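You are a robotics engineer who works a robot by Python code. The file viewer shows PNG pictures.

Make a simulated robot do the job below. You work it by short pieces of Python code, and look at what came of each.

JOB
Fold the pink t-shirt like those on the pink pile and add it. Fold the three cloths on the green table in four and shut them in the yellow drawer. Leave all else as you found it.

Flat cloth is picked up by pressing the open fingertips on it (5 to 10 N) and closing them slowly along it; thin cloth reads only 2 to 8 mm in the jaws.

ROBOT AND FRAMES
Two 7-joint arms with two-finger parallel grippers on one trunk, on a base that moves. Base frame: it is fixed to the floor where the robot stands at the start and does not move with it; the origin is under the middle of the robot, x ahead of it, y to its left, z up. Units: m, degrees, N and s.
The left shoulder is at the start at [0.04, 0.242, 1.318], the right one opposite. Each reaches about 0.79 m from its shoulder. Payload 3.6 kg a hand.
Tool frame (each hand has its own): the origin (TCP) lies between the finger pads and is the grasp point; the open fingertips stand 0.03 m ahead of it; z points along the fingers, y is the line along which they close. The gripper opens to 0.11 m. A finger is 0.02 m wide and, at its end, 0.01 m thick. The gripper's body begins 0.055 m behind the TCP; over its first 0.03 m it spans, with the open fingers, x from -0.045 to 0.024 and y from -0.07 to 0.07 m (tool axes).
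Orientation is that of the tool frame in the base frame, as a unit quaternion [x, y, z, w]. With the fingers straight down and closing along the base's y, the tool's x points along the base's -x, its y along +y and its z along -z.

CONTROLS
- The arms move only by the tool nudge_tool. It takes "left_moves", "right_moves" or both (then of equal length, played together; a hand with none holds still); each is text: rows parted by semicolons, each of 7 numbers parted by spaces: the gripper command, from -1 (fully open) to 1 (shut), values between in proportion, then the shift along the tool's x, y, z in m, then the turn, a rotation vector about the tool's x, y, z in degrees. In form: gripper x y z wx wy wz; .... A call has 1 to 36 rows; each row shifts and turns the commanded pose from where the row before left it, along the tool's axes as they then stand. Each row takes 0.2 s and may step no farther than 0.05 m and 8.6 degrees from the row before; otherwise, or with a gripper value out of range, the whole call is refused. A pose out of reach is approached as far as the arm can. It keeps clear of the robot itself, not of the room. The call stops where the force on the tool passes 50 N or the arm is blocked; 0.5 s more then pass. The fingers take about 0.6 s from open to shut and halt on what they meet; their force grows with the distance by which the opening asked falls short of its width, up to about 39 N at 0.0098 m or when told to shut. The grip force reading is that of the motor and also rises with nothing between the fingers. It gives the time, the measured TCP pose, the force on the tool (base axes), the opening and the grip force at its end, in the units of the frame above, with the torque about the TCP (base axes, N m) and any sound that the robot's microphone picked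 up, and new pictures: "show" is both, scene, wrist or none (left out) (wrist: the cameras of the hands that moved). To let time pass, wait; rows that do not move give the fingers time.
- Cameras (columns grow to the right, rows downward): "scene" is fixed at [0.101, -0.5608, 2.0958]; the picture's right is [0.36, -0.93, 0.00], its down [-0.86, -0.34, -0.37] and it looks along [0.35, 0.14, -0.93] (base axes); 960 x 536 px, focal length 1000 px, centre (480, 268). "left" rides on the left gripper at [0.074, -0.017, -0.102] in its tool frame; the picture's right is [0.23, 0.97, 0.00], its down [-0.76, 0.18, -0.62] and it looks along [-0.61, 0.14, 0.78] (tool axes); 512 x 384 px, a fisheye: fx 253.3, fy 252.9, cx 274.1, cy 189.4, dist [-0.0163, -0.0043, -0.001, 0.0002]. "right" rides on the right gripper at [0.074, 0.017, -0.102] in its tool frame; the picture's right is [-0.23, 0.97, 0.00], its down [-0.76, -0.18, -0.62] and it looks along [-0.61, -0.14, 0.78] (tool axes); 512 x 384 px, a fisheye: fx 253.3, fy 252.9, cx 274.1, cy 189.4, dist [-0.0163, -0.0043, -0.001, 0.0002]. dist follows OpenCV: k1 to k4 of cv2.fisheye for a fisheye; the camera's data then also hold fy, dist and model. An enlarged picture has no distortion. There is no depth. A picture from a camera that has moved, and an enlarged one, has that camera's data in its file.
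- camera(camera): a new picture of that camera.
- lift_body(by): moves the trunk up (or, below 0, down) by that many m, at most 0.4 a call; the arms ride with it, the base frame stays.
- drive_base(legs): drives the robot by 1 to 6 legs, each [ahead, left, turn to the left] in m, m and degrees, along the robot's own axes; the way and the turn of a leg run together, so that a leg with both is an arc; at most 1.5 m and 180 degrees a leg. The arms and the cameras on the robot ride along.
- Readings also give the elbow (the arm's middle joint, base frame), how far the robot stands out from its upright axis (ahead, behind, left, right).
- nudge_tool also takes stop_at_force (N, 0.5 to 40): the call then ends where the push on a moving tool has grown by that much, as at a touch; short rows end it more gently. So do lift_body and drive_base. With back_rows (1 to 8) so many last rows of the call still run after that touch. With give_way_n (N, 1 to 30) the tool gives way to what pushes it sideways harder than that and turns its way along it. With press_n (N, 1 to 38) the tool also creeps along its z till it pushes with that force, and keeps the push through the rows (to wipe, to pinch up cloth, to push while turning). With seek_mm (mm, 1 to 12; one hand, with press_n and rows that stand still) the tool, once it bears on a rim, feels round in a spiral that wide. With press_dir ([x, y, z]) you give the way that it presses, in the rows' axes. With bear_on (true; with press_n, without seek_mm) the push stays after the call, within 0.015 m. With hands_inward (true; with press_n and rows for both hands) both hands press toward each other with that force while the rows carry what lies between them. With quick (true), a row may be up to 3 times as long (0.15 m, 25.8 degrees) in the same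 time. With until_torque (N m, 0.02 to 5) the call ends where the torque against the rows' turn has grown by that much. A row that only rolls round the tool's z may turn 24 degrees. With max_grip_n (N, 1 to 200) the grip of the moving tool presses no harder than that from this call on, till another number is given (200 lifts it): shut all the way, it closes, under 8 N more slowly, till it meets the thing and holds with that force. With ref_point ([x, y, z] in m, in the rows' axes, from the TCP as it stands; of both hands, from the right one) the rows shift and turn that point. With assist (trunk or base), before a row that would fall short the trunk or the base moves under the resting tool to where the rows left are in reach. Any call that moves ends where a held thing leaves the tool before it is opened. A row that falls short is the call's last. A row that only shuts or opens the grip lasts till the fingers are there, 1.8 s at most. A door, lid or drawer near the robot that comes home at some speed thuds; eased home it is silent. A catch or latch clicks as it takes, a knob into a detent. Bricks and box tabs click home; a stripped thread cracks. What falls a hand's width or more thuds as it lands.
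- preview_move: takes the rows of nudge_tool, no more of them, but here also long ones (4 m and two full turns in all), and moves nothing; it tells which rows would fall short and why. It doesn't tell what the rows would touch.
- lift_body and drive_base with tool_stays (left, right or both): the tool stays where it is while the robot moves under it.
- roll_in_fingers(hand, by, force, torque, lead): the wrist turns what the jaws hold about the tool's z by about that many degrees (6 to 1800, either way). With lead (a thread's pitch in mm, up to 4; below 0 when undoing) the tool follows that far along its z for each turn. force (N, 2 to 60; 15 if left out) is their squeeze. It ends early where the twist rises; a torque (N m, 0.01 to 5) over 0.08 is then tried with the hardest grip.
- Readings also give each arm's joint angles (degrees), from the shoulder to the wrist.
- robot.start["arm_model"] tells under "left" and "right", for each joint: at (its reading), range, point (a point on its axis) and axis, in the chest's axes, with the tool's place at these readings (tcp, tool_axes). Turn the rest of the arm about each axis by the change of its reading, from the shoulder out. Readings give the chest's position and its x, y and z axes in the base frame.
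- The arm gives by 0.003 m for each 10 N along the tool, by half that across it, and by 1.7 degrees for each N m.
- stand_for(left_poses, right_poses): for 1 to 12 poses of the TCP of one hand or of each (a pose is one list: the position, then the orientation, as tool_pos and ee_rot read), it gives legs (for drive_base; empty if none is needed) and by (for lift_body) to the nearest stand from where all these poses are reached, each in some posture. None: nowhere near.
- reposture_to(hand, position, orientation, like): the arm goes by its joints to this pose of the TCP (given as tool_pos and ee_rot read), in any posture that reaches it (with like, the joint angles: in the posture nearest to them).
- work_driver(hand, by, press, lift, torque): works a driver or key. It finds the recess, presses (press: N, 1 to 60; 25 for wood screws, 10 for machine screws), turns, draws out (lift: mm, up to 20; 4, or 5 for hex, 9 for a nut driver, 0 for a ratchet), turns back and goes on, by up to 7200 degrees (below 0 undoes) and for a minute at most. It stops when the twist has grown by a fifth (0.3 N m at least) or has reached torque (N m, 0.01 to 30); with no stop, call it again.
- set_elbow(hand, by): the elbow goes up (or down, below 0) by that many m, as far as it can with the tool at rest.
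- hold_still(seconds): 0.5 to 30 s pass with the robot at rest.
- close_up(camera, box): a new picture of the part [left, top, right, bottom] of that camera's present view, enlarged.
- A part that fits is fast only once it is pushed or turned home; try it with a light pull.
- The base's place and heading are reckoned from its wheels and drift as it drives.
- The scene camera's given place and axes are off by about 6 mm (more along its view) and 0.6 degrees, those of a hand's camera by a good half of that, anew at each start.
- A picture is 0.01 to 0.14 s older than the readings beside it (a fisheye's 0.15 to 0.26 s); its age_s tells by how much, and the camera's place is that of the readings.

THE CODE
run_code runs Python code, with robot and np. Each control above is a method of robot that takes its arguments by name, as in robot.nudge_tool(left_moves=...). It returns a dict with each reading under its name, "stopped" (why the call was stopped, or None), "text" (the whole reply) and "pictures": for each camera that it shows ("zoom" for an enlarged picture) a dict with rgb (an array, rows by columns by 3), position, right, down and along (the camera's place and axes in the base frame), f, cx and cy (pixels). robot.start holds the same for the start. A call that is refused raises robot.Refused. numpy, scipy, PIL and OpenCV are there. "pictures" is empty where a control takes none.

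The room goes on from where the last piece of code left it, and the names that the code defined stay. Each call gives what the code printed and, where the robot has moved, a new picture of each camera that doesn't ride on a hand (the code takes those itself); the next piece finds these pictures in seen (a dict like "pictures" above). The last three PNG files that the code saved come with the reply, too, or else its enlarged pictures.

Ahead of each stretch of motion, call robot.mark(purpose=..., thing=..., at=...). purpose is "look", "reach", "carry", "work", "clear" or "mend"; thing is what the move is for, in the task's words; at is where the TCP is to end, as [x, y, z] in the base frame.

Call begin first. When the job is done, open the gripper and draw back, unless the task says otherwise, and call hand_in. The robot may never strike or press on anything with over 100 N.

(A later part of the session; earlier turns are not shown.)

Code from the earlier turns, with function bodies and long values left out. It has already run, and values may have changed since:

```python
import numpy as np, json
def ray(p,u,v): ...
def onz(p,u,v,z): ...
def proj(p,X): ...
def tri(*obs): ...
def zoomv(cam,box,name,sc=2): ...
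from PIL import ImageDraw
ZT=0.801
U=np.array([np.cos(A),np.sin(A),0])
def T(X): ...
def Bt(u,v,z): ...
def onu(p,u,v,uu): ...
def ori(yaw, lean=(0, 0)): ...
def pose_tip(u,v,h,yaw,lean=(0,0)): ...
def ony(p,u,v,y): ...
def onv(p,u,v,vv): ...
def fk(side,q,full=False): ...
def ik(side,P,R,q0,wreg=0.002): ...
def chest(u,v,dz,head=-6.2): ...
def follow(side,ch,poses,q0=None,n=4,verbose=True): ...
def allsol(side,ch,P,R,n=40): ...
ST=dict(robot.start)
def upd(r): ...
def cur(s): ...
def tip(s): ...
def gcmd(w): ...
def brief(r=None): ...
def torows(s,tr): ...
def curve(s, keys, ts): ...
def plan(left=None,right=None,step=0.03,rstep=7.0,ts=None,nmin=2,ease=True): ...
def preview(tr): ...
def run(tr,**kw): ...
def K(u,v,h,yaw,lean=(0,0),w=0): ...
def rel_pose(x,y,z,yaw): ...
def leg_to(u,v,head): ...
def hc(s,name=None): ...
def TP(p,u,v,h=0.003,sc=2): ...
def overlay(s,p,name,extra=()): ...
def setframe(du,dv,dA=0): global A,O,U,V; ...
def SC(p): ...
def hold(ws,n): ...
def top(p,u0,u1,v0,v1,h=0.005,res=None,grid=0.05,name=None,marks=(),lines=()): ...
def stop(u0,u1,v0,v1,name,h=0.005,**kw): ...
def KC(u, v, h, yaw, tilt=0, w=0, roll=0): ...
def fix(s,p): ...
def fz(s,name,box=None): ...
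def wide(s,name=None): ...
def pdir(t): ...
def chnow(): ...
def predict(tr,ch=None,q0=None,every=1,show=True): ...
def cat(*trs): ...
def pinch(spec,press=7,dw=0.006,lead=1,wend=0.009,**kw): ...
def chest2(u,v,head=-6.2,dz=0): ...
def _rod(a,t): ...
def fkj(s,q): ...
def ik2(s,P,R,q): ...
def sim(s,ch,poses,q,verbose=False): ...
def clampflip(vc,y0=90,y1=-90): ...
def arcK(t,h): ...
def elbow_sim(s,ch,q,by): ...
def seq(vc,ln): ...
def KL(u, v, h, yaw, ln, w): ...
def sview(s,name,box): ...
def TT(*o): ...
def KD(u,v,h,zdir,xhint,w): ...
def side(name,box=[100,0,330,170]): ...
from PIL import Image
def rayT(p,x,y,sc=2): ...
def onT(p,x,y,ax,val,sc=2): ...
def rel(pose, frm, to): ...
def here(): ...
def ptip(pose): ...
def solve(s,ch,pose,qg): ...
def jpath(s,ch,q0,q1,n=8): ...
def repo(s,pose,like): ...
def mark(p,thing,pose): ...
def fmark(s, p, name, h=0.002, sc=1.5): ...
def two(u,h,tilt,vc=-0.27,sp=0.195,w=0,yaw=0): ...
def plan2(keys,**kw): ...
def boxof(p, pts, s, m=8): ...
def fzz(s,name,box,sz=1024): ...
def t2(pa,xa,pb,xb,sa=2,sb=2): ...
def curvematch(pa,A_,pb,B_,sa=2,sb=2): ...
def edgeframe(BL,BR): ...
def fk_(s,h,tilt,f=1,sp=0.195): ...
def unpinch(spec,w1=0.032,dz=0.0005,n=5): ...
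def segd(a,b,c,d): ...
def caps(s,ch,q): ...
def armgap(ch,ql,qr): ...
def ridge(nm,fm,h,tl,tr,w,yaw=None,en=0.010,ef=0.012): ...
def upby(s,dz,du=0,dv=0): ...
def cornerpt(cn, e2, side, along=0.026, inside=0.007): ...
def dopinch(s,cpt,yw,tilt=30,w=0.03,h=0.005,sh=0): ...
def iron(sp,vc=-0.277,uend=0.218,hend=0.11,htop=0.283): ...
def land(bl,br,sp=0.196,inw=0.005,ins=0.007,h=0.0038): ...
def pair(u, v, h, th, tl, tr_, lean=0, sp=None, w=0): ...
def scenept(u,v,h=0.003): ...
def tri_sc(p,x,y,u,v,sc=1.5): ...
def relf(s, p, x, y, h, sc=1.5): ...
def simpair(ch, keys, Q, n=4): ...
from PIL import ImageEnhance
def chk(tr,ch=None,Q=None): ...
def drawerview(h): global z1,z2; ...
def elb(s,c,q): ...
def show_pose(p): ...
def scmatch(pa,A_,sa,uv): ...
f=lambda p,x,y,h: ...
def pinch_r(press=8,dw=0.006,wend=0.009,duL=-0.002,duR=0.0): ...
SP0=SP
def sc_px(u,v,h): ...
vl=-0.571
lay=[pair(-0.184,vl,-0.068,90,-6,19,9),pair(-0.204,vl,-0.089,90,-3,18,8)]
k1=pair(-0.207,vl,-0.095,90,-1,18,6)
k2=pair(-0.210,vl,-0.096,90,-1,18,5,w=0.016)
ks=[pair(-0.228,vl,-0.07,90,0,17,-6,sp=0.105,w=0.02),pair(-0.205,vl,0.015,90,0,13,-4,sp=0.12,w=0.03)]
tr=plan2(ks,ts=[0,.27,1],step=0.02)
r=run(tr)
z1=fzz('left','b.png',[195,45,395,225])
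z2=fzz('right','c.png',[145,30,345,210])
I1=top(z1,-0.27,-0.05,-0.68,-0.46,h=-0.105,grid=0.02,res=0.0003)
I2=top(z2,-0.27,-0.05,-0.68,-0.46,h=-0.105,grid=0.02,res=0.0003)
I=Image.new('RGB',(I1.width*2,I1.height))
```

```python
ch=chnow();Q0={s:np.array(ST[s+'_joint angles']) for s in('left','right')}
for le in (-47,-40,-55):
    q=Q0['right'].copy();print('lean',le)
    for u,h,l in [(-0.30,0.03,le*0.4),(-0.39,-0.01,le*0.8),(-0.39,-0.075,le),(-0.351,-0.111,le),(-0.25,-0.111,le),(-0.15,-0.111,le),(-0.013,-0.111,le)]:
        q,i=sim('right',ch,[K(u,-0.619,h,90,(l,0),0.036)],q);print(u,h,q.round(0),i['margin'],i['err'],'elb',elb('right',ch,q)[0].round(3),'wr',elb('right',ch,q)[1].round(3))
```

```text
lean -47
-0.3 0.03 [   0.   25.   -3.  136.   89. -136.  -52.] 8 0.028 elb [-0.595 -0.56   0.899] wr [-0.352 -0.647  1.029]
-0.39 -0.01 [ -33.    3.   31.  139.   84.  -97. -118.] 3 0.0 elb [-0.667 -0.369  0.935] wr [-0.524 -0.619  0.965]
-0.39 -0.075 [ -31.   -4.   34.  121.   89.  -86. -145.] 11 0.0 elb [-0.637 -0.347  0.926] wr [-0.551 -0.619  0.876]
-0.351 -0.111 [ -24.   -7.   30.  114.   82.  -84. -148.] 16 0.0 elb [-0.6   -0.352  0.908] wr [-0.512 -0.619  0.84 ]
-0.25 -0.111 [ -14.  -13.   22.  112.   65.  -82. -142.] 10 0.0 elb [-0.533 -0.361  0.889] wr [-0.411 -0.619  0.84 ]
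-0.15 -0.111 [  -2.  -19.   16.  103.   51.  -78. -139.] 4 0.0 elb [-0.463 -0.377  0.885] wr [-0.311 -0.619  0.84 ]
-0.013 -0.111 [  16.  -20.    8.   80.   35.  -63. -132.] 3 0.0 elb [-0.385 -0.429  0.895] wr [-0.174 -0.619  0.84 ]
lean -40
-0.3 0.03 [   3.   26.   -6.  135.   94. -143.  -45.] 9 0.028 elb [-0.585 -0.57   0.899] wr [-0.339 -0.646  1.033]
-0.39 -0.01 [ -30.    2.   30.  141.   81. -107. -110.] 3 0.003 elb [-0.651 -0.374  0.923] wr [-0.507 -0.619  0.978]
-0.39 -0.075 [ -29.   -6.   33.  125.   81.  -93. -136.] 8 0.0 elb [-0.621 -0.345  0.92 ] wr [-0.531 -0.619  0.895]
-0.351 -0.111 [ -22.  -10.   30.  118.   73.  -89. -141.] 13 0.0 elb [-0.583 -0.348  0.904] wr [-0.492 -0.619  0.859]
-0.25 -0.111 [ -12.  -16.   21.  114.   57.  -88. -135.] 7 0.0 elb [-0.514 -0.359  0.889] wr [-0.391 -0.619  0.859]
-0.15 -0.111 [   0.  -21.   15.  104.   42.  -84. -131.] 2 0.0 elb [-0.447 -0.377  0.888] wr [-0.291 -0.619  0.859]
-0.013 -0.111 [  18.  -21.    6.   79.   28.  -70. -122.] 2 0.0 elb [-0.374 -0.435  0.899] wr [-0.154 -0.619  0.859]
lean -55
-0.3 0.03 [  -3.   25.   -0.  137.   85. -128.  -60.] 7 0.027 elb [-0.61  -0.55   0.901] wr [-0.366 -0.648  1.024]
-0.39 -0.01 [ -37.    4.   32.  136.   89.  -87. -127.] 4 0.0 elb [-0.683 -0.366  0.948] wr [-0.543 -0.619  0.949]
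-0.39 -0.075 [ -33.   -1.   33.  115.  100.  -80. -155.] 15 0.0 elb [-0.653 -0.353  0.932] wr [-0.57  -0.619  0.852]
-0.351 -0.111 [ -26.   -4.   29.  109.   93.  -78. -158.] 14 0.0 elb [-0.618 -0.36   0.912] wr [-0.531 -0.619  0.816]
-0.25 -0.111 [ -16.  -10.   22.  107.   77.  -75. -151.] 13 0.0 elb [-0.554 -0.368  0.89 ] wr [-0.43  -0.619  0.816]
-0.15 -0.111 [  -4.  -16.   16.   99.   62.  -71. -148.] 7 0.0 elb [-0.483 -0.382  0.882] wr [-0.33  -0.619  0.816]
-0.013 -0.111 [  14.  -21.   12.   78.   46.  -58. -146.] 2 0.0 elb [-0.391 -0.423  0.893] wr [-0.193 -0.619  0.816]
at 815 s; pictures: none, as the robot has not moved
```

```python
def trial(stn,le=-47):
    q=Q0['right'].copy();ql=Q0['left'];ev=9;g=9;mar=99
    for f in (.15,.3,.5,.75,1):
        st=np.array(here())*(1-f)+np.array(stn)*f;c=chest2(*st,dz=-0.004)
        q,i=sim('right',c,[cur('right')],q);ev=min(ev,i['elbv']);g=min(g,armgap(c,ql,q)[0]);mar=min(mar,i['margin'])
    P,R,ps,J=fkj('left',ql)
    print(stn,'drive: elbv',ev,'gap',g,'mar',mar,q.round(0),'left tip',T(c[1]@(P+0.03*R[:,2])+c[0]).round(3))
    for u,h,l in [(-0.30,0.02,le*0.5),(-0.385,-0.015,le*0.9),(-0.385,-0.078,le),(-0.351,-0.111,le),(-0.2,-0.111,le),(-0.013,-0.111,le)]:
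        q,i=sim('right',c,[K(u,-0.619,h,90,(l,0),0.036)],q);print('   ',u,h,q.round(0),i['margin'],i['err'],'elb',elb('right',c,q)[0].round(3))
for stn in [(-0.43,-0.203,-6.2),(-0.42,-0.21,-14),(-0.405,-0.2355,-6.2)]: trial(stn)
```

```text
(-0.43, -0.203, -6.2) drive: elbv -0.737 gap 0.083 mar 18 [ -43.   53.   37.  126.  108. -108.  -45.] left tip [-0.1   -0.287  0.817]
    -0.3 0.02 [ -57.    2.   54.  140.   87.  -82. -100.] 4 0.018 elb [-0.632 -0.477  1.036]
    -0.385 -0.015 [ -59.  -19.   59.  122.  113.  -71. -153.] 4 0.0 elb [-0.631 -0.366  1.051]
    -0.385 -0.078 [ -49.  -18.   59.  107.  117.  -71. -167.] 4 0.0 elb [-0.607 -0.371  1.009]
    -0.351 -0.111 [ -43.  -17.   56.  104.  110.  -68. -167.] 5 0.0 elb [-0.588 -0.378  0.982]
    -0.2 -0.111 [ -29.  -12.   47.  112.   82.  -62. -143.] 7 0.0 elb [-0.532 -0.402  0.927]
    -0.013 -0.111 [  -2.   -5.   40.  101.   55.  -65. -124.] 12 0.0 elb [-0.394 -0.433  0.872]
(-0.42, -0.21, -14) drive: elbv -0.737 gap 0.077 mar 19 [ -27.   63.   19.  125.  108. -106.  -41.] left tip [-0.105 -0.338  0.817]
    -0.3 0.02 [-55.  13.  46. 140.  83. -81. -95.] 4 0.026 elb [-0.649 -0.512  1.03 ]
    -0.385 -0.015 [ -61.  -11.   51.  127.  108.  -64. -151.] 5 0.0 elb [-0.658 -0.383  1.059]
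    -0.385 -0.078 [ -52.  -12.   49.  112.  112.  -65. -166.] 6 0.0 elb [-0.634 -0.383  1.015]
    -0.351 -0.111 [ -46.  -10.   46.  108.  105.  -62. -165.] 7 0.0 elb [-0.614 -0.391  0.986]
    -0.2 -0.111 [ -30.   -7.   37.  113.   76.  -59. -139.] 11 0.0 elb [-0.55  -0.417  0.923]
    -0.013 -0.111 [  -0.   -5.   29.  100.   51.  -64. -122.] 17 0.0 elb [-0.402 -0.443  0.871]
(-0.405, -0.2355, -6.2) drive: elbv -0.761 gap 0.079 mar 10 [ -48.   50.   37.  134.  104. -106.  -42.] left tip [-0.075 -0.32   0.817]
    -0.3 0.02 [ -64.   -5.   50.  141.   87.  -73. -111.] 2 0.029 elb [-0.625 -0.472  1.07 ]
    -0.385 -0.015 [ -64.  -18.   54.  119.  119.  -70. -160.] 2 0.02 elb [-0.617 -0.404  1.075]
    -0.385 -0.078 [ -54.  -20.   56.  108.  118.  -72. -167.] 3 0.014 elb [-0.593 -0.392  1.031]
    -0.351 -0.111 [ -47.  -21.   55.  105.  112.  -69. -170.] 2 0.006 elb [-0.57  -0.388  0.999]
    -0.2 -0.111 [ -33.  -18.   47.  115.   83.  -61. -148.] 2 0.0 elb [-0.519 -0.4    0.944]
    -0.013 -0.111 [  -6.  -13.   40.  107.   54.  -65. -127.] 6 0.0 elb [-0.387 -0.427  0.879]
at 815 s; pictures: none, as the robot has not moved
```

```python
def trial2(stn,mode,verbose=False,by=0):
    q=Q0['right'].copy();ql=Q0['left'];ev=9;g=9;mar=99;er=0;tc=9
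    for f in (.2,.5,.75,1):
        st=np.array(here())*(1-f)+np.array(stn)*f;c=chest2(*st,dz=-0.004)
        q,i=sim('right',c,[cur('right')],q);ev=min(ev,i['elbv']);g=min(g,armgap(c,ql,q)[0]);mar=min(mar,i['margin'])
    if mode=='g': ks=[K(u,-0.619,h,90,(l,0),0.036) for u,h,l in [(-0.30,0.005,-22),(-0.37,-0.025,-42),(-0.378,-0.085,-47),(-0.351,-0.111,-47),(-0.2,-0.111,-47),(-0.013,-0.111,-47)]]
    else: ks=[KC(u,-0.619,h,y,t,0) for u,h,y,t in [(-0.30,0.005,55,22),(-0.38,-0.025,20,35),(-0.39,-0.09,0,40),(-0.37,-0.11,0,40),(-0.2,-0.11,0,42),(-0.03,-0.11,0,45)]]
    for k in ks:
        q,i=sim('right',c,[k],q);ev=min(ev,i['elbv']);mar=min(mar,i['margin']);er=max(er,i['err']);e=elb('right',c,q)[0];tc=min(tc,np.hypot(*(e[:2]-T(c[0])[:2])))
        if verbose: print('   ',q.round(0),i['margin'],i['err'],e.round(3))
    return mar,round(float(er),3),round(float(ev),3),round(float(tc),3),float(g)
for mode in 'gp':
  for u in (-0.405,-0.47,-0.53):
    for v in (-0.235,-0.18):
        print(mode,u,v,[(hd,trial2((u,v,hd),mode)[:4]) for hd in (-46.5,-32,-18,-6)])
```

```text
g -0.405 -0.235 [(-46.5, (4, 0.0, -0.693, 0.247)), (-32, (6, 0.041, -0.729, 0.189)), (-18, (3, 0.047, -0.76, 0.207)), (-6, (2, 0.026, -0.761, 0.199))]
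g -0.405 -0.18 [(-46.5, (11, 0.0, -0.683, 0.251)), (-32, (5, 0.0, -0.691, 0.262)), (-18, (3, 0.0, -0.708, 0.239)), (-6, (4, 0.0, -0.72, 0.218))]
g -0.47 -0.235 [(-46.5, (9, 0.0, -0.69, 0.267)), (-32, (3, 0.003, -0.718, 0.274)), (-18, (2, 0.042, -0.752, 0.253)), (-6, (2, 0.027, -0.761, 0.235))]
g -0.47 -0.18 [(-46.5, (16, 0.0, -0.681, 0.282)), (-32, (9, 0.0, -0.689, 0.288)), (-18, (5, 0.0, -0.702, 0.28)), (-6, (4, 0.0, -0.72, 0.25))]
g -0.53 -0.235 [(-46.5, (14, 0.0, -0.688, 0.29)), (-32, (7, 0.0, -0.7, 0.313)), (-18, (5, 0.025, -0.737, 0.289)), (-6, (3, 0.018, -0.759, 0.271))]
g -0.53 -0.18 [(-46.5, (14, 0.007, -0.681, 0.314)), (-32, (13, 0.0, -0.687, 0.318)), (-18, (8, 0.0, -0.695, 0.316)), (-6, (7, 0.0, -0.713, 0.283))]
p -0.405 -0.235 [(-46.5, (11, 0.0, -0.693, 0.203)), (-32, (7, 0.0, -0.729, 0.196)), (-18, (4, 0.0, -0.76, 0.186)), (-6, (4, 0.0, -0.761, 0.231))]
p -0.405 -0.18 [(-46.5, (17, 0.0, -0.683, 0.24)), (-32, (16, 0.0, -0.691, 0.234)), (-18, (13, 0.0, -0.708, 0.22)), (-6, (5, 0.0, -0.72, 0.223))]
p -0.47 -0.235 [(-46.5, (12, 0.0, -0.69, 0.228)), (-32, (9, 0.0, -0.719, 0.223)), (-18, (6, 0.0, -0.753, 0.209)), (-6, (4, 0.0, -0.761, 0.218))]
p -0.47 -0.18 [(-46.5, (16, 0.0, -0.681, 0.264)), (-32, (17, 0.0, -0.689, 0.26)), (-18, (15, 0.0, -0.702, 0.247)), (-6, (6, 0.0, -0.72, 0.231))]
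p -0.53 -0.235 [(-46.5, (10, 0.0, -0.688, 0.239)), (-32, (11, 0.0, -0.706, 0.252)), (-18, (8, 0.0, -0.742, 0.236)), (-6, (5, 0.0, -0.759, 0.212))]
p -0.53 -0.18 [(-46.5, (12, 0.0, -0.681, 0.261)), (-32, (19, 0.0, -0.687, 0.276)), (-18, (17, 0.0, -0.695, 0.263)), (-6, (10, 0.0, -0.713, 0.241))]
at 815 s; pictures: none, as the robot has not moved
```

```python
hd=here()[2];a=np.radians(hd+6.2);stn=(here()[0]-0.08*np.cos(a),here()[1]-0.08*np.sin(a),hd);c=chest2(*stn,dz=-0.004);print(stn)
Q=dict(Q0)
kLs=[KC(-0.24,-0.42,0.06,-82,5,0.04),KC(-0.18,-0.33,0.11,-68,12,0.055),KC(-0.13,-0.24,0.14,-55,18,0.07)]
kRs=[K(-0.325,-0.60,0.005,90,(-24,-6),0.033),K(-0.378,-0.616,-0.028,90,(-42,0),0.036),K(-0.385,-0.619,-0.079,90,(-47,0),0.036)]
for kl_,kr_ in zip(kLs,kRs):
    Q,o=simpair(c,[(kl_,kr_)],Q);print(o,{s:Q[s].round(0).tolist() for s in Q},elb('left',c,Q['left'])[0].round(3),elb('right',c,Q['right'])[0].round(3))
for u in (-0.351,-0.25,-0.12,-0.013):
    Q['right'],i=sim('right',c,[K(u,-0.619,-0.111,90,(-47,0),0.036)],Q['right']);print(u,Q['right'].round(0),i,armgap(c,Q['left'],Q['right']),[x.round(3) for x in elb('right',c,Q['right'])])
```

```text
(np.float64(-0.4664082407629727), np.float64(-0.18385416105727684), -46.5)
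{'err': 0.0, 'mar': 15.0, 'gap': 0.117, 'elb': -0.627} {'left': [94.0, 6.0, -106.0, 114.0, 101.0, -89.0, 96.0], 'right': [2.0, 35.0, -8.0, 129.0, 81.0, -108.0, -66.0]} [-0.014 -0.244  1.153] [-0.682 -0.548  0.924]
{'err': 0.0, 'mar': 5.0, 'gap': 0.283, 'elb': -0.509} {'left': [104.0, 27.0, -108.0, 139.0, 95.0, -90.0, 115.0], 'right': [-24.0, 25.0, 13.0, 127.0, 74.0, -73.0, -110.0]} [ 0.042 -0.145  1.2  ] [-0.753 -0.438  0.932]
{'err': 0.066, 'mar': 5.0, 'gap': 0.364, 'elb': -0.425} {'left': [68.0, 43.0, -64.0, 139.0, 126.0, -138.0, 126.0], 'right': [-25.0, 21.0, 13.0, 115.0, 80.0, -62.0, -131.0]} [ 0.037 -0.039  1.07 ] [-0.746 -0.417  0.926]
-0.351 [ -18.   17.    9.  107.   75.  -60. -133.] {'step': 4, 'margin': 33, 'err': np.float64(0.0), 'elbv': np.float64(-0.42), 'path': 8} (np.float64(0.364), 'body', 'up') [array([-0.711, -0.42 ,  0.905]), array([-0.512, -0.619,  0.84 ])]
-0.25 [  -4.   10.    1.  100.   62.  -63. -124.] {'step': 4, 'margin': 33, 'err': np.float64(0.0), 'elbv': np.float64(-0.434), 'path': 14} (np.float64(0.349), 'body', 'body') [array([-0.63 , -0.434,  0.877]), array([-0.411, -0.619,  0.84 ])]
-0.12 [  15.   -0.   -5.   82.   49.  -61. -120.] {'step': 5, 'margin': 23, 'err': np.float64(0.0), 'elbv': np.float64(-0.454), 'path': 20} (np.float64(0.305), 'body', 'fore') [array([-0.516, -0.454,  0.877]), array([-0.281, -0.619,  0.84 ])]
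-0.013 [  34.   -7.   -8.   54.   42.  -49. -123.] {'step': 9, 'margin': 16, 'err': np.float64(0.0), 'elbv': np.float64(-0.483), 'path': 28} (np.float64(0.249), 'body', 'fore') [array([-0.418, -0.483,  0.917]), array([-0.174, -0.619,  0.84 ])]
at 815 s; pictures: none, as the robot has not moved
```

```python
for s,nm in(('right','a.png'),('left','b.png')):
    raw=robot.camera(camera=s)['pictures'][s];I=Image.fromarray(raw['rgb']).resize((1024,768),Image.LANCZOS);d=ImageDraw.Draw(I)
    for u,v,z in [(-0.8,-0.42,0.93),(-0.8,-0.42,0),(-0.8,-0.7,0),(-0.6,-0.7,0),(-0.75,0.05,0),(-1.0,-0.42,0)]:
        try:
            x,y=2*proj(raw,Bt(u,v,z));d.ellipse([x-4,y-4,x+4,y+4],outline=(255,0,0));d.text((x+6,y),f'{u},{v},{z}',fill=(255,0,0))
        except Exception as e: print(e)
    I.save(nm)
```

```text
at 815 s; pictures: a.png, b.png
```

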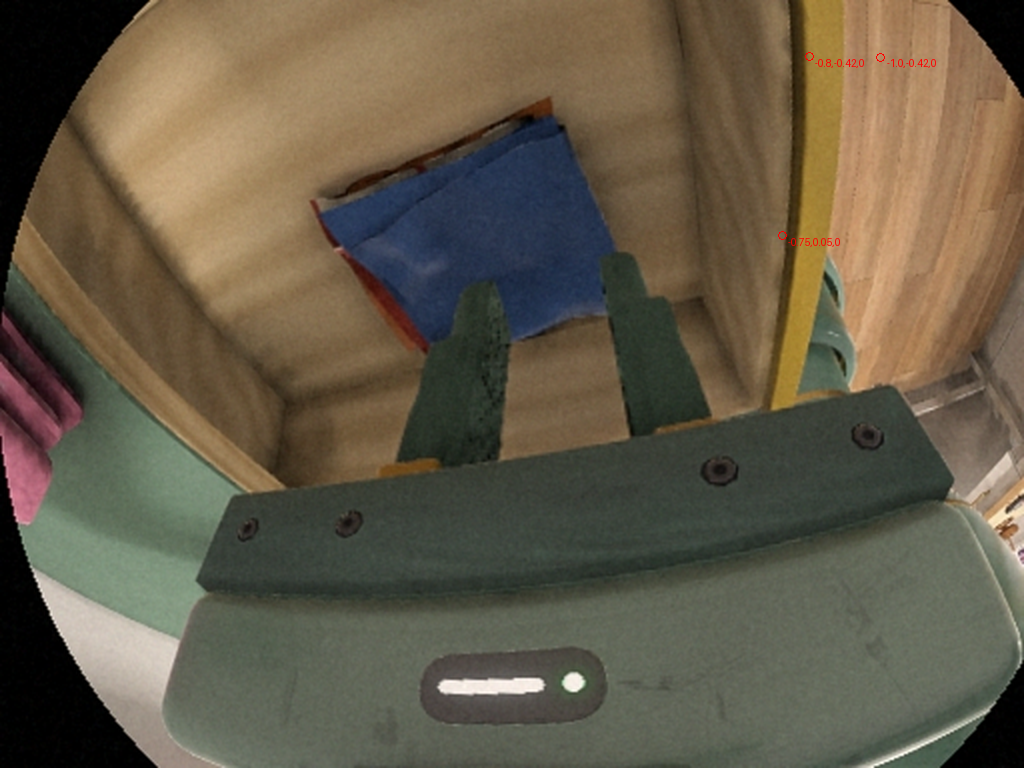

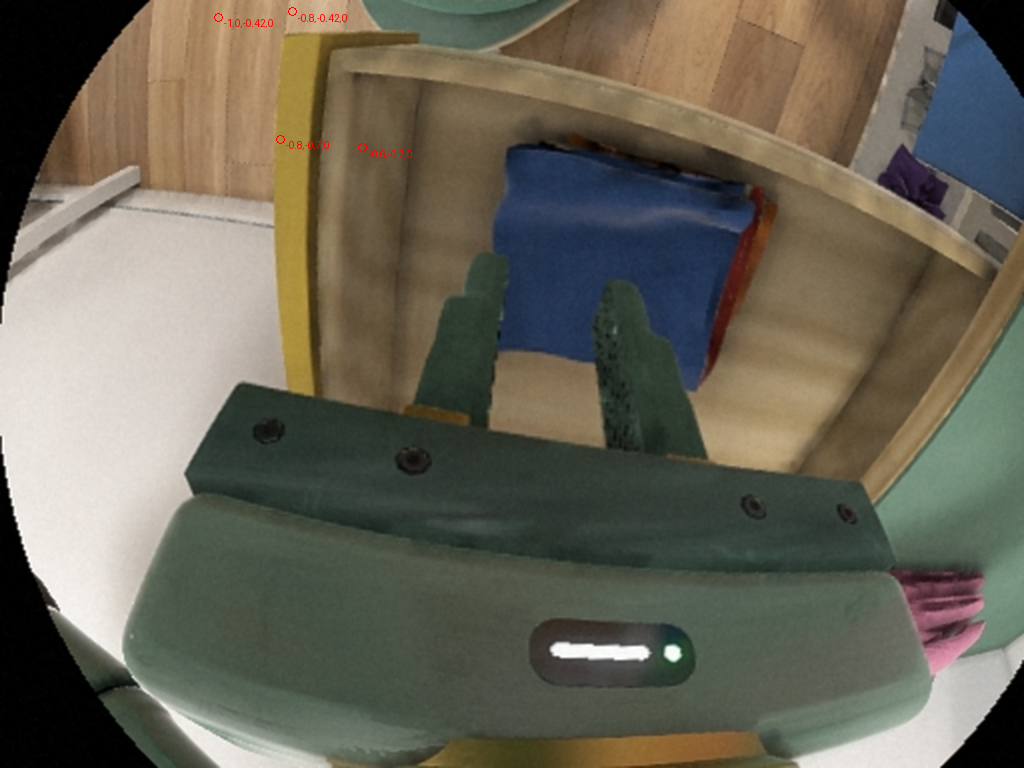

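```python
gp=K(-0.351,-0.619,-0.111,90,(-47,0),0.036)
mark('reach','yellow drawer',gp)
r=upd(robot.drive_base(legs=[[-0.08,0,0]]));brief(r);print(r['stopped'],here())
kLs=[KC(-0.20,-0.44,0.06,-82,5,0.04),KC(-0.09,-0.40,0.11,-68,12,0.06),KC(0.02,-0.36,0.14,-55,18,0.08)]
kRs=[K(-0.33,-0.598,0.010,90,(-24,-6),0.034),K(-0.383,-0.615,-0.026,90,(-42,0),0.038),K(-0.388,-0.619,-0.076,90,(-47,0),0.04)]
tr=plan(left=kLs,right=kRs,step=0.024,rstep=6);Q=chk(tr)
print([tuple(np.round(T(x[0]+.03*x[1][:,2])-[0,0,ZT],3).tolist()) for x in tr['right']])
# lowest points of the right fingers against the front panel (u -0.323..-0.295, top -0.028)
def pgap(x):
    P,R,w=x;g=9
    for px in(-.01,.01):
        for py in(-w/2-.012,w/2+.012):
            for pz in(.03,0,-.03):
                t=T(P+R@np.array([px,py,pz]));du=max(-0.325-t[0],t[0]+0.293,0);dh=max(t[2]-ZT+0.028,0);g=min(g,np.hypot(du,dh))
    for py in(-.075,.075):
        t=T(P+R@np.array([0,py,-.055]));du=max(-0.325-t[0],t[0]+0.293,0);dh=max(t[2]-ZT+0.028,0);g=min(g,np.hypot(du,dh))
    return round(g,3)
print([pgap(x) for x in tr['right']])
```

```text
left tip [-0.265 -0.461  0.014] w 0.0291 gf 0.1 F [0.3, 0.1, -0.7] q [85.7, -1.7, -105.2, 97.0, 104.0, -88.1, 76.8] elb [-0.046 -0.267  1.106]
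right tip [-0.265 -0.58   0.014] w 0.0297 gf 0.1 F [0.3, -0.3, 0.4] q [42.3, 33.5, -43.6, 106.4, 114.4, -137.8, -25.6] elb [-0.535 -0.642  0.969]
t 816.1 base [-0.0249, -0.1606, -46.4] chest [0.0152, -0.2042, 1.1853]
None (np.float64(-0.46639297694512066), np.float64(-0.17965791828058444), -46.4)
{'err': 0, 'mar': 11, 'gap': (np.float64(0.059), 'wrist', 'wrist'), 'elb': -0.639, 'step': 10} {'left': [103.0, 47.0, -100.0, 118.0, 98.0, -86.0, 85.0], 'right': [-26.0, 19.0, 16.0, 116.0, 81.0, -65.0, -132.0]} rows 17
[(-0.272, -0.582, 0.014), (-0.286, -0.585, 0.014), (-0.299, -0.589, 0.013), (-0.312, -0.593, 0.012), (-0.324, -0.596, 0.011), (-0.336, -0.6, 0.009), (-0.349, -0.604, 0.004), (-0.36, -0.607, -0.002), (-0.37, -0.61, -0.009), (-0.378, -0.613, -0.017), (-0.383, -0.615, -0.025), (-0.384, -0.616, -0.033), (-0.386, -0.617, -0.041), (-0.387, -0.618, -0.05), (-0.388, -0.619, -0.06), (-0.388, -0.619, -0.071), (-0.388, -0.619, -0.076)]
[np.float64(0.041), np.float64(0.038), np.float64(0.035), np.float64(0.034), np.float64(0.037), np.float64(0.044), np.float64(0.046), np.float64(0.042), np.float64(0.041), np.float64(0.042), np.float64(0.042), np.float64(0.04), np.float64(0.039), np.float64(0.039), np.float64(0.04), np.float64(0.041), np.float64(0.041)]
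at 816 s; pictures: scene
```

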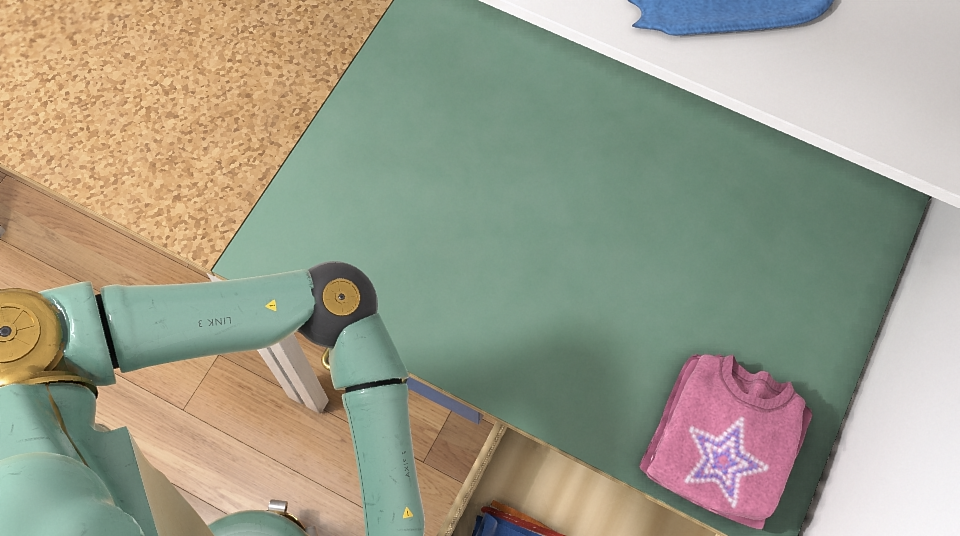

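```python
r=run(tr);brief(r)
z2=fz('right','b.png');w1=wide('right','a.png');w2=wide('left','c.png')
```

```text
left tip [ 0.025 -0.367  0.144] w 0.0781 gf 0.1 F [0.3, 0.3, -0.4] q [102.8, 47.3, -100.6, 118.0, 98.7, -85.6, 83.7] elb [ 0.06  -0.033  1.195]
right tip [-0.389 -0.619 -0.075] w 0.0386 gf 0.0 F [0.3, 0.2, 0.4] q [-25.7, 19.1, 15.8, 115.9, 81.1, -64.8, -131.5] elb [-0.743 -0.407  0.926]
t 819.9 base [-0.025, -0.1605, -46.4] chest [0.0142, -0.2025, 1.1856]
at 820 s; pictures: scene, b.png, a.png, c.png
```

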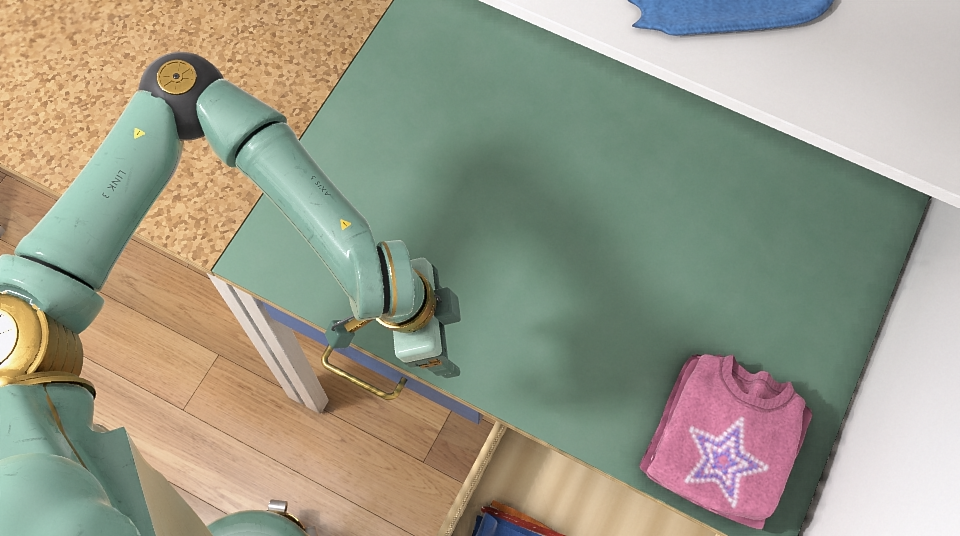

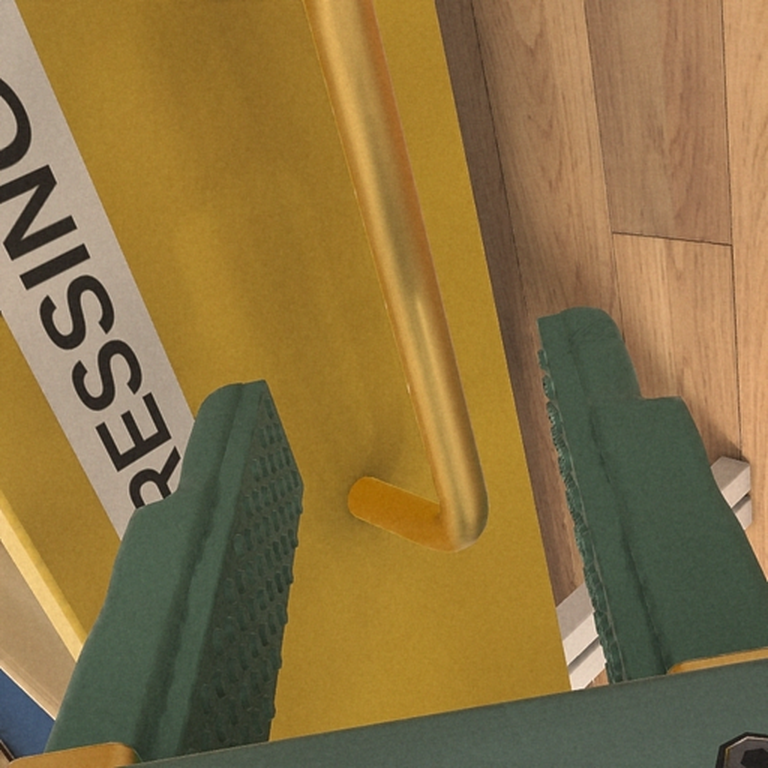

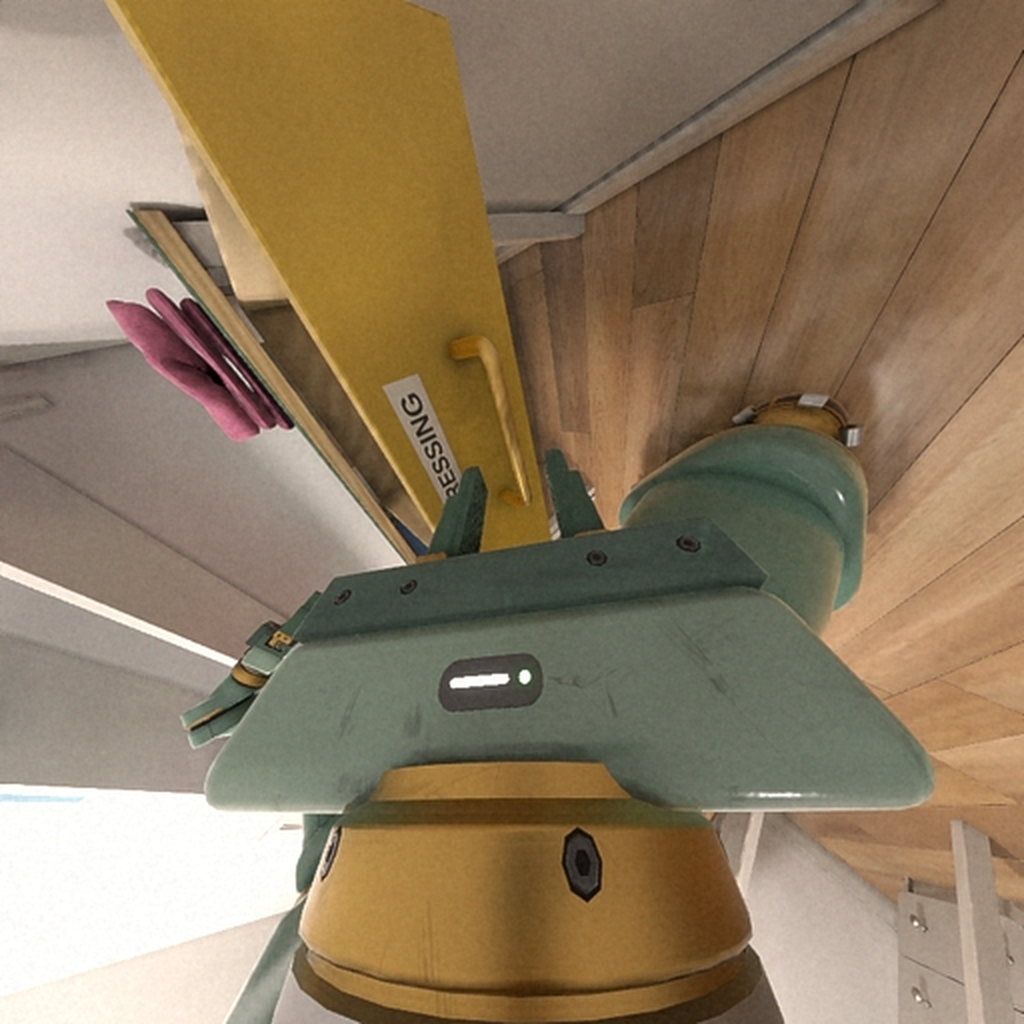

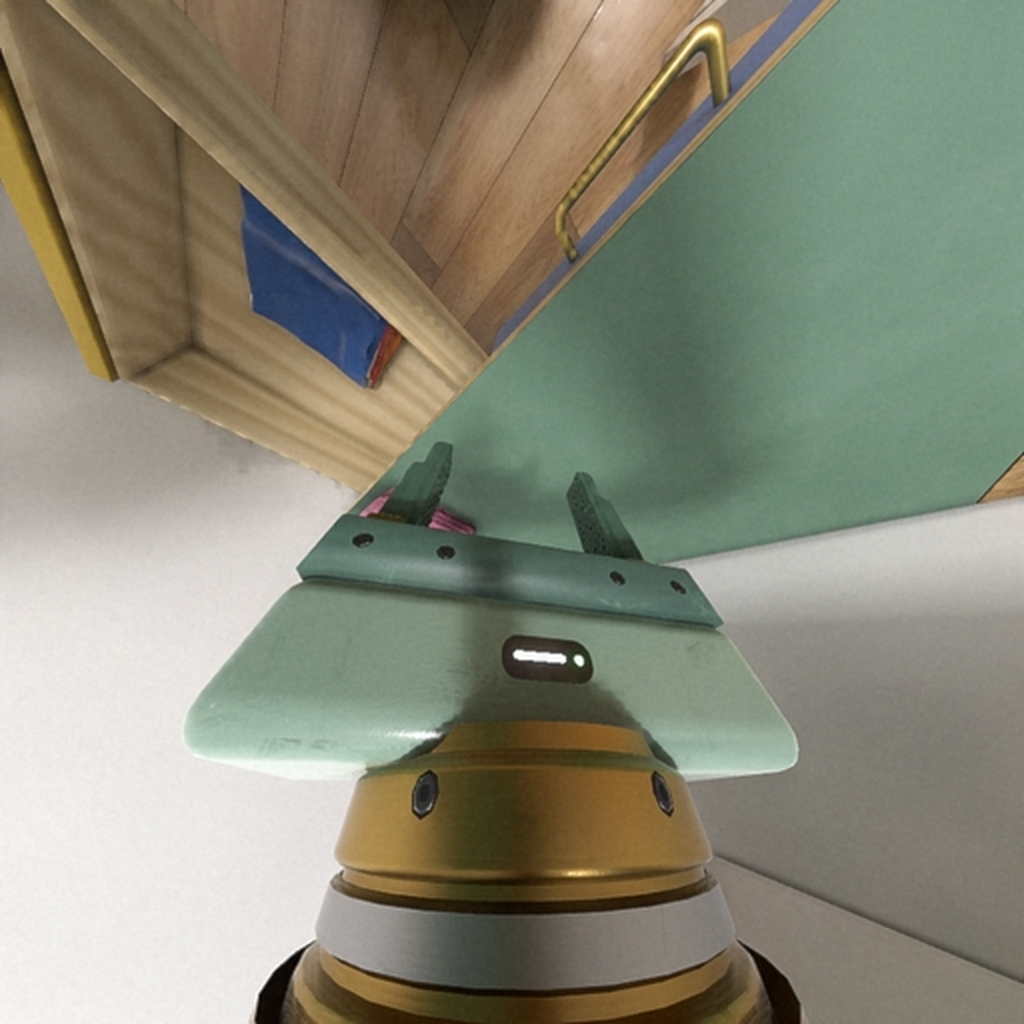

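```python
for h in (-0.092,-0.098,-0.104):
    print(h,[T(onz(z2,x/1.5,y/1.5,ZT+h))[:2].round(4).tolist() for x,y in [(340,10),(400,260),(462,520),(367,498)]],[T(onz(w1,x/2,y/2,ZT+h))[:2].round(4).tolist() for x,y in [(485,347),(458,349)]])
P,R=cur('right')
for h in (-0.092,-0.098,-0.104):
    X=onz(z2,400/1.5,260/1.5,ZT+h);print(h,(R.T@(X-P)).round(4))
```

```text
-0.092 [[-0.375, -0.668], [-0.374, -0.633], [-0.374, -0.581], [-0.344, -0.575]] [[-0.371, -0.683], [-0.344, -0.685]]
-0.098 [[-0.367, -0.667], [-0.367, -0.629], [-0.366, -0.574], [-0.334, -0.568]] [[-0.363, -0.683], [-0.334, -0.685]]
-0.104 [[-0.359, -0.666], [-0.359, -0.625], [-0.358, -0.567], [-0.324, -0.56]] [[-0.355, -0.682], [-0.325, -0.684]]
-0.092 [0.0141 0.0025 0.0516]
-0.098 [0.0104 0.0015 0.0614]
-0.104 [0.0066 0.0006 0.0712]
at 820 s; pictures: none, as the robot has not moved
```

```python
gp=K(-0.352,-0.621,-0.112,90,(-47,0),0.036)
tr=plan(right=[gp],step=0.016)
tr['right']+=[(gp[0],gp[1],0.0)]
mark('reach','yellow drawer',gp)
r=run(tr);brief(r)
print(ST['right_gripper_width'])
if not r['stopped'] and 0.005<ST['right_gripper_width']<0.02:
    P,R=cur('right');goal=(P+U*0.315,R,0.0)
    tr=plan(right=[goal],step=0.018);chk(tr)
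    mark('work','yellow drawer',(P+U*0.339,R,0))
    r=run(tr,give_way_n=8);brief(r);print(r['text'][-400:])
z2=fz('right','b.png');w2=wide('left','c.png')
```

```text
left tip [ 0.025 -0.366  0.143] w 0.0781 gf 0.0 F [0.3, 0.2, -0.4] q [102.8, 47.2, -100.7, 118.1, 98.7, -85.6, 83.8] elb [ 0.06  -0.033  1.195]
right tip [-0.351 -0.621 -0.111] w 0.0095 gf 38.8 F [2.4, 0.4, 3.4] q [-18.2, 15.4, 10.9, 107.4, 76.0, -62.8, -134.8] elb [-0.704 -0.412  0.903]
t 821.8 base [-0.0249, -0.1605, -46.4] chest [0.0144, -0.2022, 1.1857]
0.0095
{'err': 0, 'mar': 16, 'gap': (np.float64(0.283), 'body', 'body'), 'elb': -0.47, 'step': 5} {'left': [103.0, 47.0, -101.0, 118.0, 99.0, -86.0, 84.0], 'right': [28.0, -7.0, -5.0, 63.0, 43.0, -54.0, -124.0]} rows 19
left tip [ 0.024 -0.366  0.144] w 0.0781 gf 0.0 F [0.3, 0.0, -0.4] q [102.9, 47.2, -100.7, 118.1, 98.7, -85.6, 83.8] elb [ 0.06  -0.034  1.195]
right tip [-0.043 -0.622 -0.11 ] w 0.0098 gf 38.8 F [-13.2, 6.0, 5.5] q [27.8, -3.5, -9.5, 64.7, 44.1, -53.1, -120.0] elb [-0.449 -0.48   0.899]
t 826.1 base [-0.025, -0.1605, -46.4] chest [0.0125, -0.2018, 1.1856]
, -9.5, 64.7, 44.1, -53.1, -120.0]
right_elbow: [-0.04, -0.4608, 0.8989]
right joints allow a turn about the tool's z of: [40.0, -240.0]
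trunk travel left (down, up): [-0.299, 0.464]
robot x, y, heading: [-0.025, -0.1605, -46.4]
stands out: [0.62, 0.32, 0.52, 0.3]
chest position: [0.0125, -0.2018, 1.1856]
chest axes: [[0.6841, -0.7143, -0.1474], [0.7223, 0.6916, 0.0004], [0.1017, -0.1067, 0.9891]]
at 826 s; pictures: scene, b.png, c.png
```

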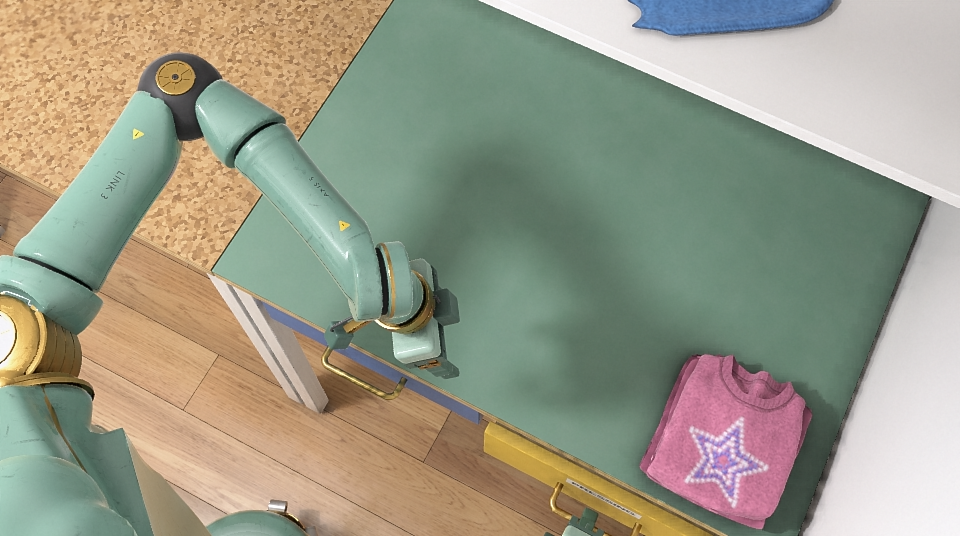

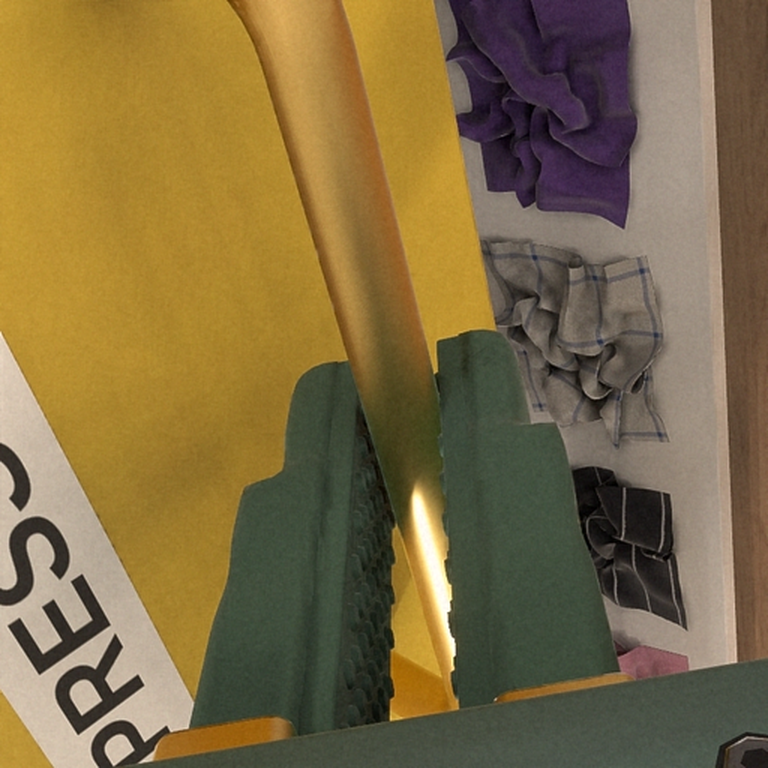

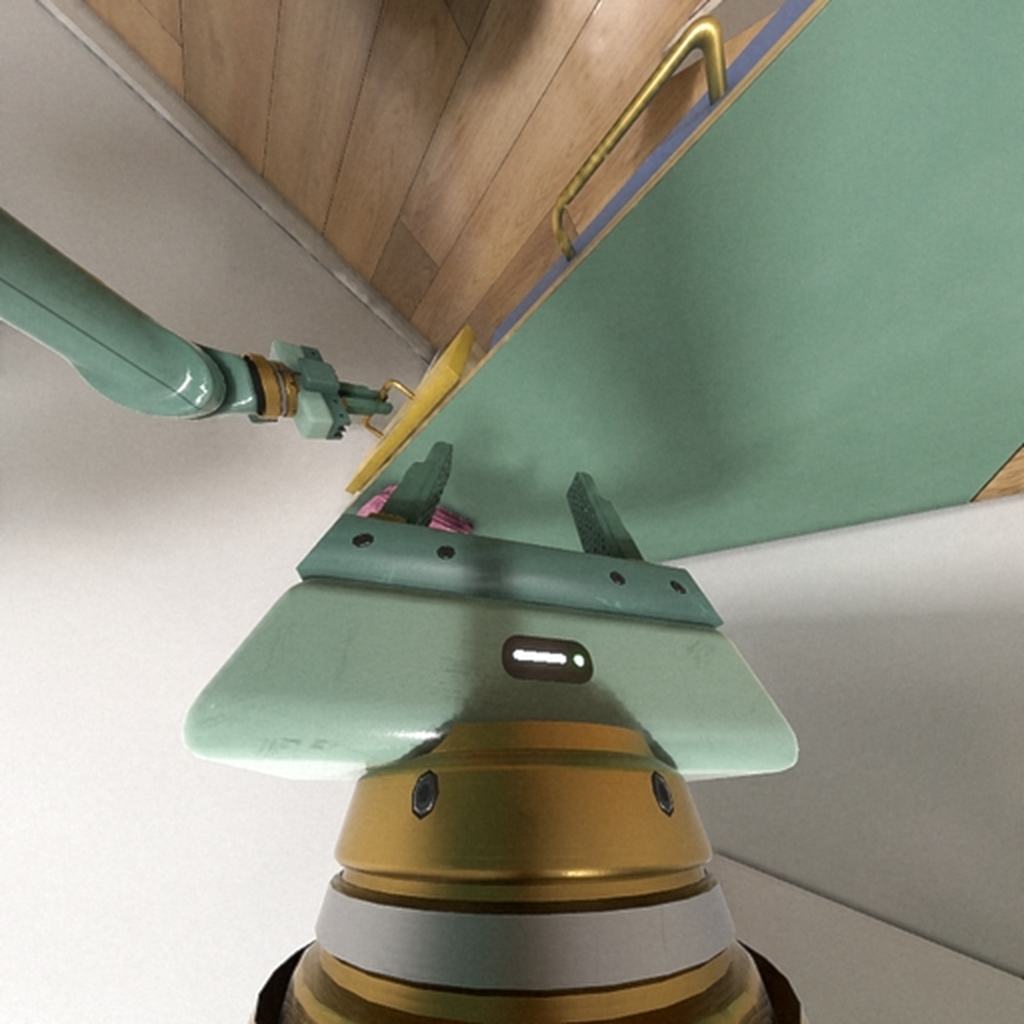

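```python
P,R=cur('right')
tr={'right':[(P+U*0.0045*k,R,0.0) for k in range(1,10)]}
r=run(tr,stop_at_force=11);brief(r);print(r['text'][:500])
p=stop(-0.1,0.06,-0.8,-0.1,'a.png',h=-0.1);w2=wide('left','c.png')
```

```text
STOPPED stopped in row 9 (right hand): the force on the tool changed by as much as was asked; the commanded pose now lies on the row's line, as far along as the tool got
STOPPED stopped in row 9 (right hand): the force on the tool changed by as much as was asked; the commanded pose now lies on the row's line, as far along as the tool got
left tip [ 0.024 -0.366  0.144] w 0.0781 gf 0.0 F [0.2, 0.2, -0.5] q [102.9, 47.2, -100.7, 118.1, 98.7, -85.6, 83.8] elb [ 0.06  -0.033  1.195]
right tip [-0.011 -0.622 -0.111] w 0.0098 gf 38.8 F [-9.4, 4.4, 7.7] q [34.2, -5.4, -10.8, 54.7, 43.1, -48.7, -121.3] elb [-0.419 -0.491  0.916]
t 828.6 base [-0.0248, -0.1605, -46.4] chest [0.0134, -0.2024, 1.1856]
time_s: 828.6
left_tool_pos: [0.4384, -0.391, 0.9738]
left_ee_rot: [0.504, 0.85, -0.08, 0.132]
left_ft_force: [0.2, 0.2, -0.5]
left_torque: [-0.07, 0.02, -0.02]
left_gripper_width: 0.0781
left_grip_force: 0.0
left_joint angles: [102.9, 47.2, -100.7, 118.1, 98.7, -85.6, 83.8]
left_elbow: [0.5141, -0.072, 1.1951]
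right_tool_pos: [0.3579, -0.6475, 0.711]
right_ee_rot: [-0.616, 0.681, -0.297, 0.262]
right_ft_force: [-9.4, 4.4, 7.7]
right_torque: [-0.1, 0.08, 0.07]
right_gripper_width: 0.0098
right_g
at 829 s; pictures: scene, a.png, c.png
```

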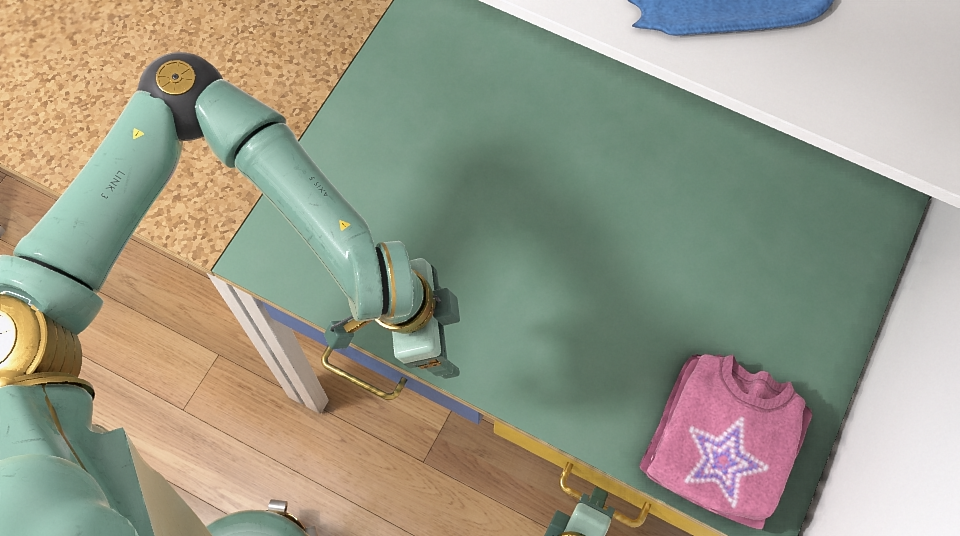

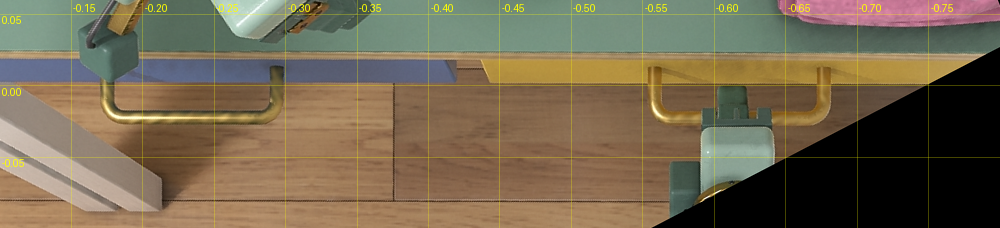

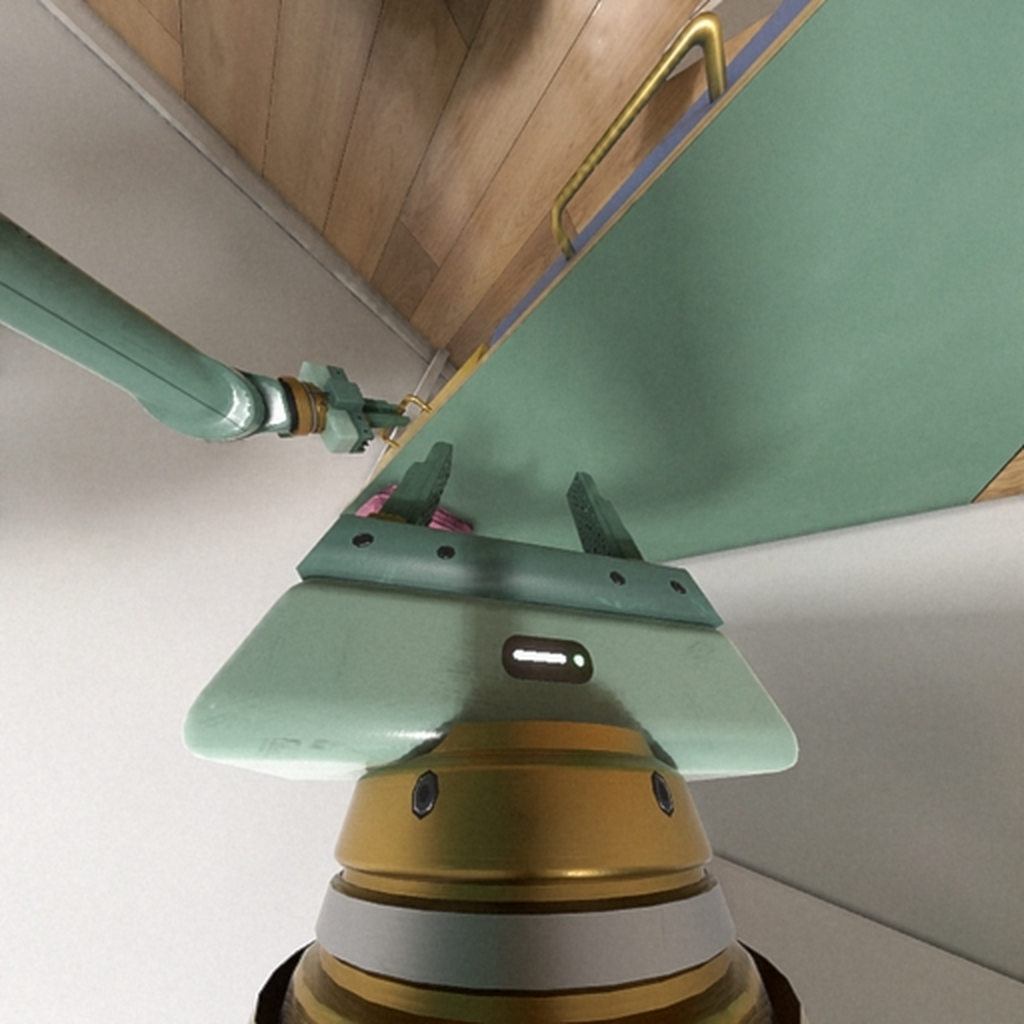

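```python
P,R=cur('right')
end=K(-0.17,-0.61,0.0,90,(-40,0),0.08)
mark('clear','yellow drawer',end)
r=run({'right':[(P,R,0.034)]})
tr=plan(right=[(P-R[:,2]*0.045,R,0.04),end],ts=[0,.25,1],step=0.025);chk(tr)
r=run(tr);brief(r)
p=stop(-0.1,0.3,-0.88,-0.1,'a.png',h=0.0)
pz=stop(-0.03,0.26,-0.87,-0.58,'b.png',h=0.07)
w1=wide('right','c.png')
```

```text
{'err': 0, 'mar': 18, 'gap': (np.float64(0.245), 'body', 'body'), 'elb': -0.487, 'step': 10} {'left': [103.0, 47.0, -101.0, 118.0, 99.0, -86.0, 84.0], 'right': [12.0, 2.0, -4.0, 112.0, 54.0, -98.0, -92.0]} rows 9
left tip [ 0.025 -0.367  0.144] w 0.0781 gf 0.1 F [0.4, 0.2, -0.4] q [102.9, 47.2, -100.7, 118.1, 98.7, -85.7, 83.8] elb [ 0.06  -0.033  1.195]
right tip [-0.169 -0.609 -0.002] w 0.0801 gf 0.0 F [0.3, -0.2, 0.3] q [11.5, 2.5, -4.1, 112.0, 54.4, -96.5, -91.9] elb [-0.536 -0.452  0.873]
t 831.9 base [-0.025, -0.1605, -46.4] chest [0.0142, -0.2025, 1.1854]
at 832 s; pictures: scene, a.png, b.png, c.png
```

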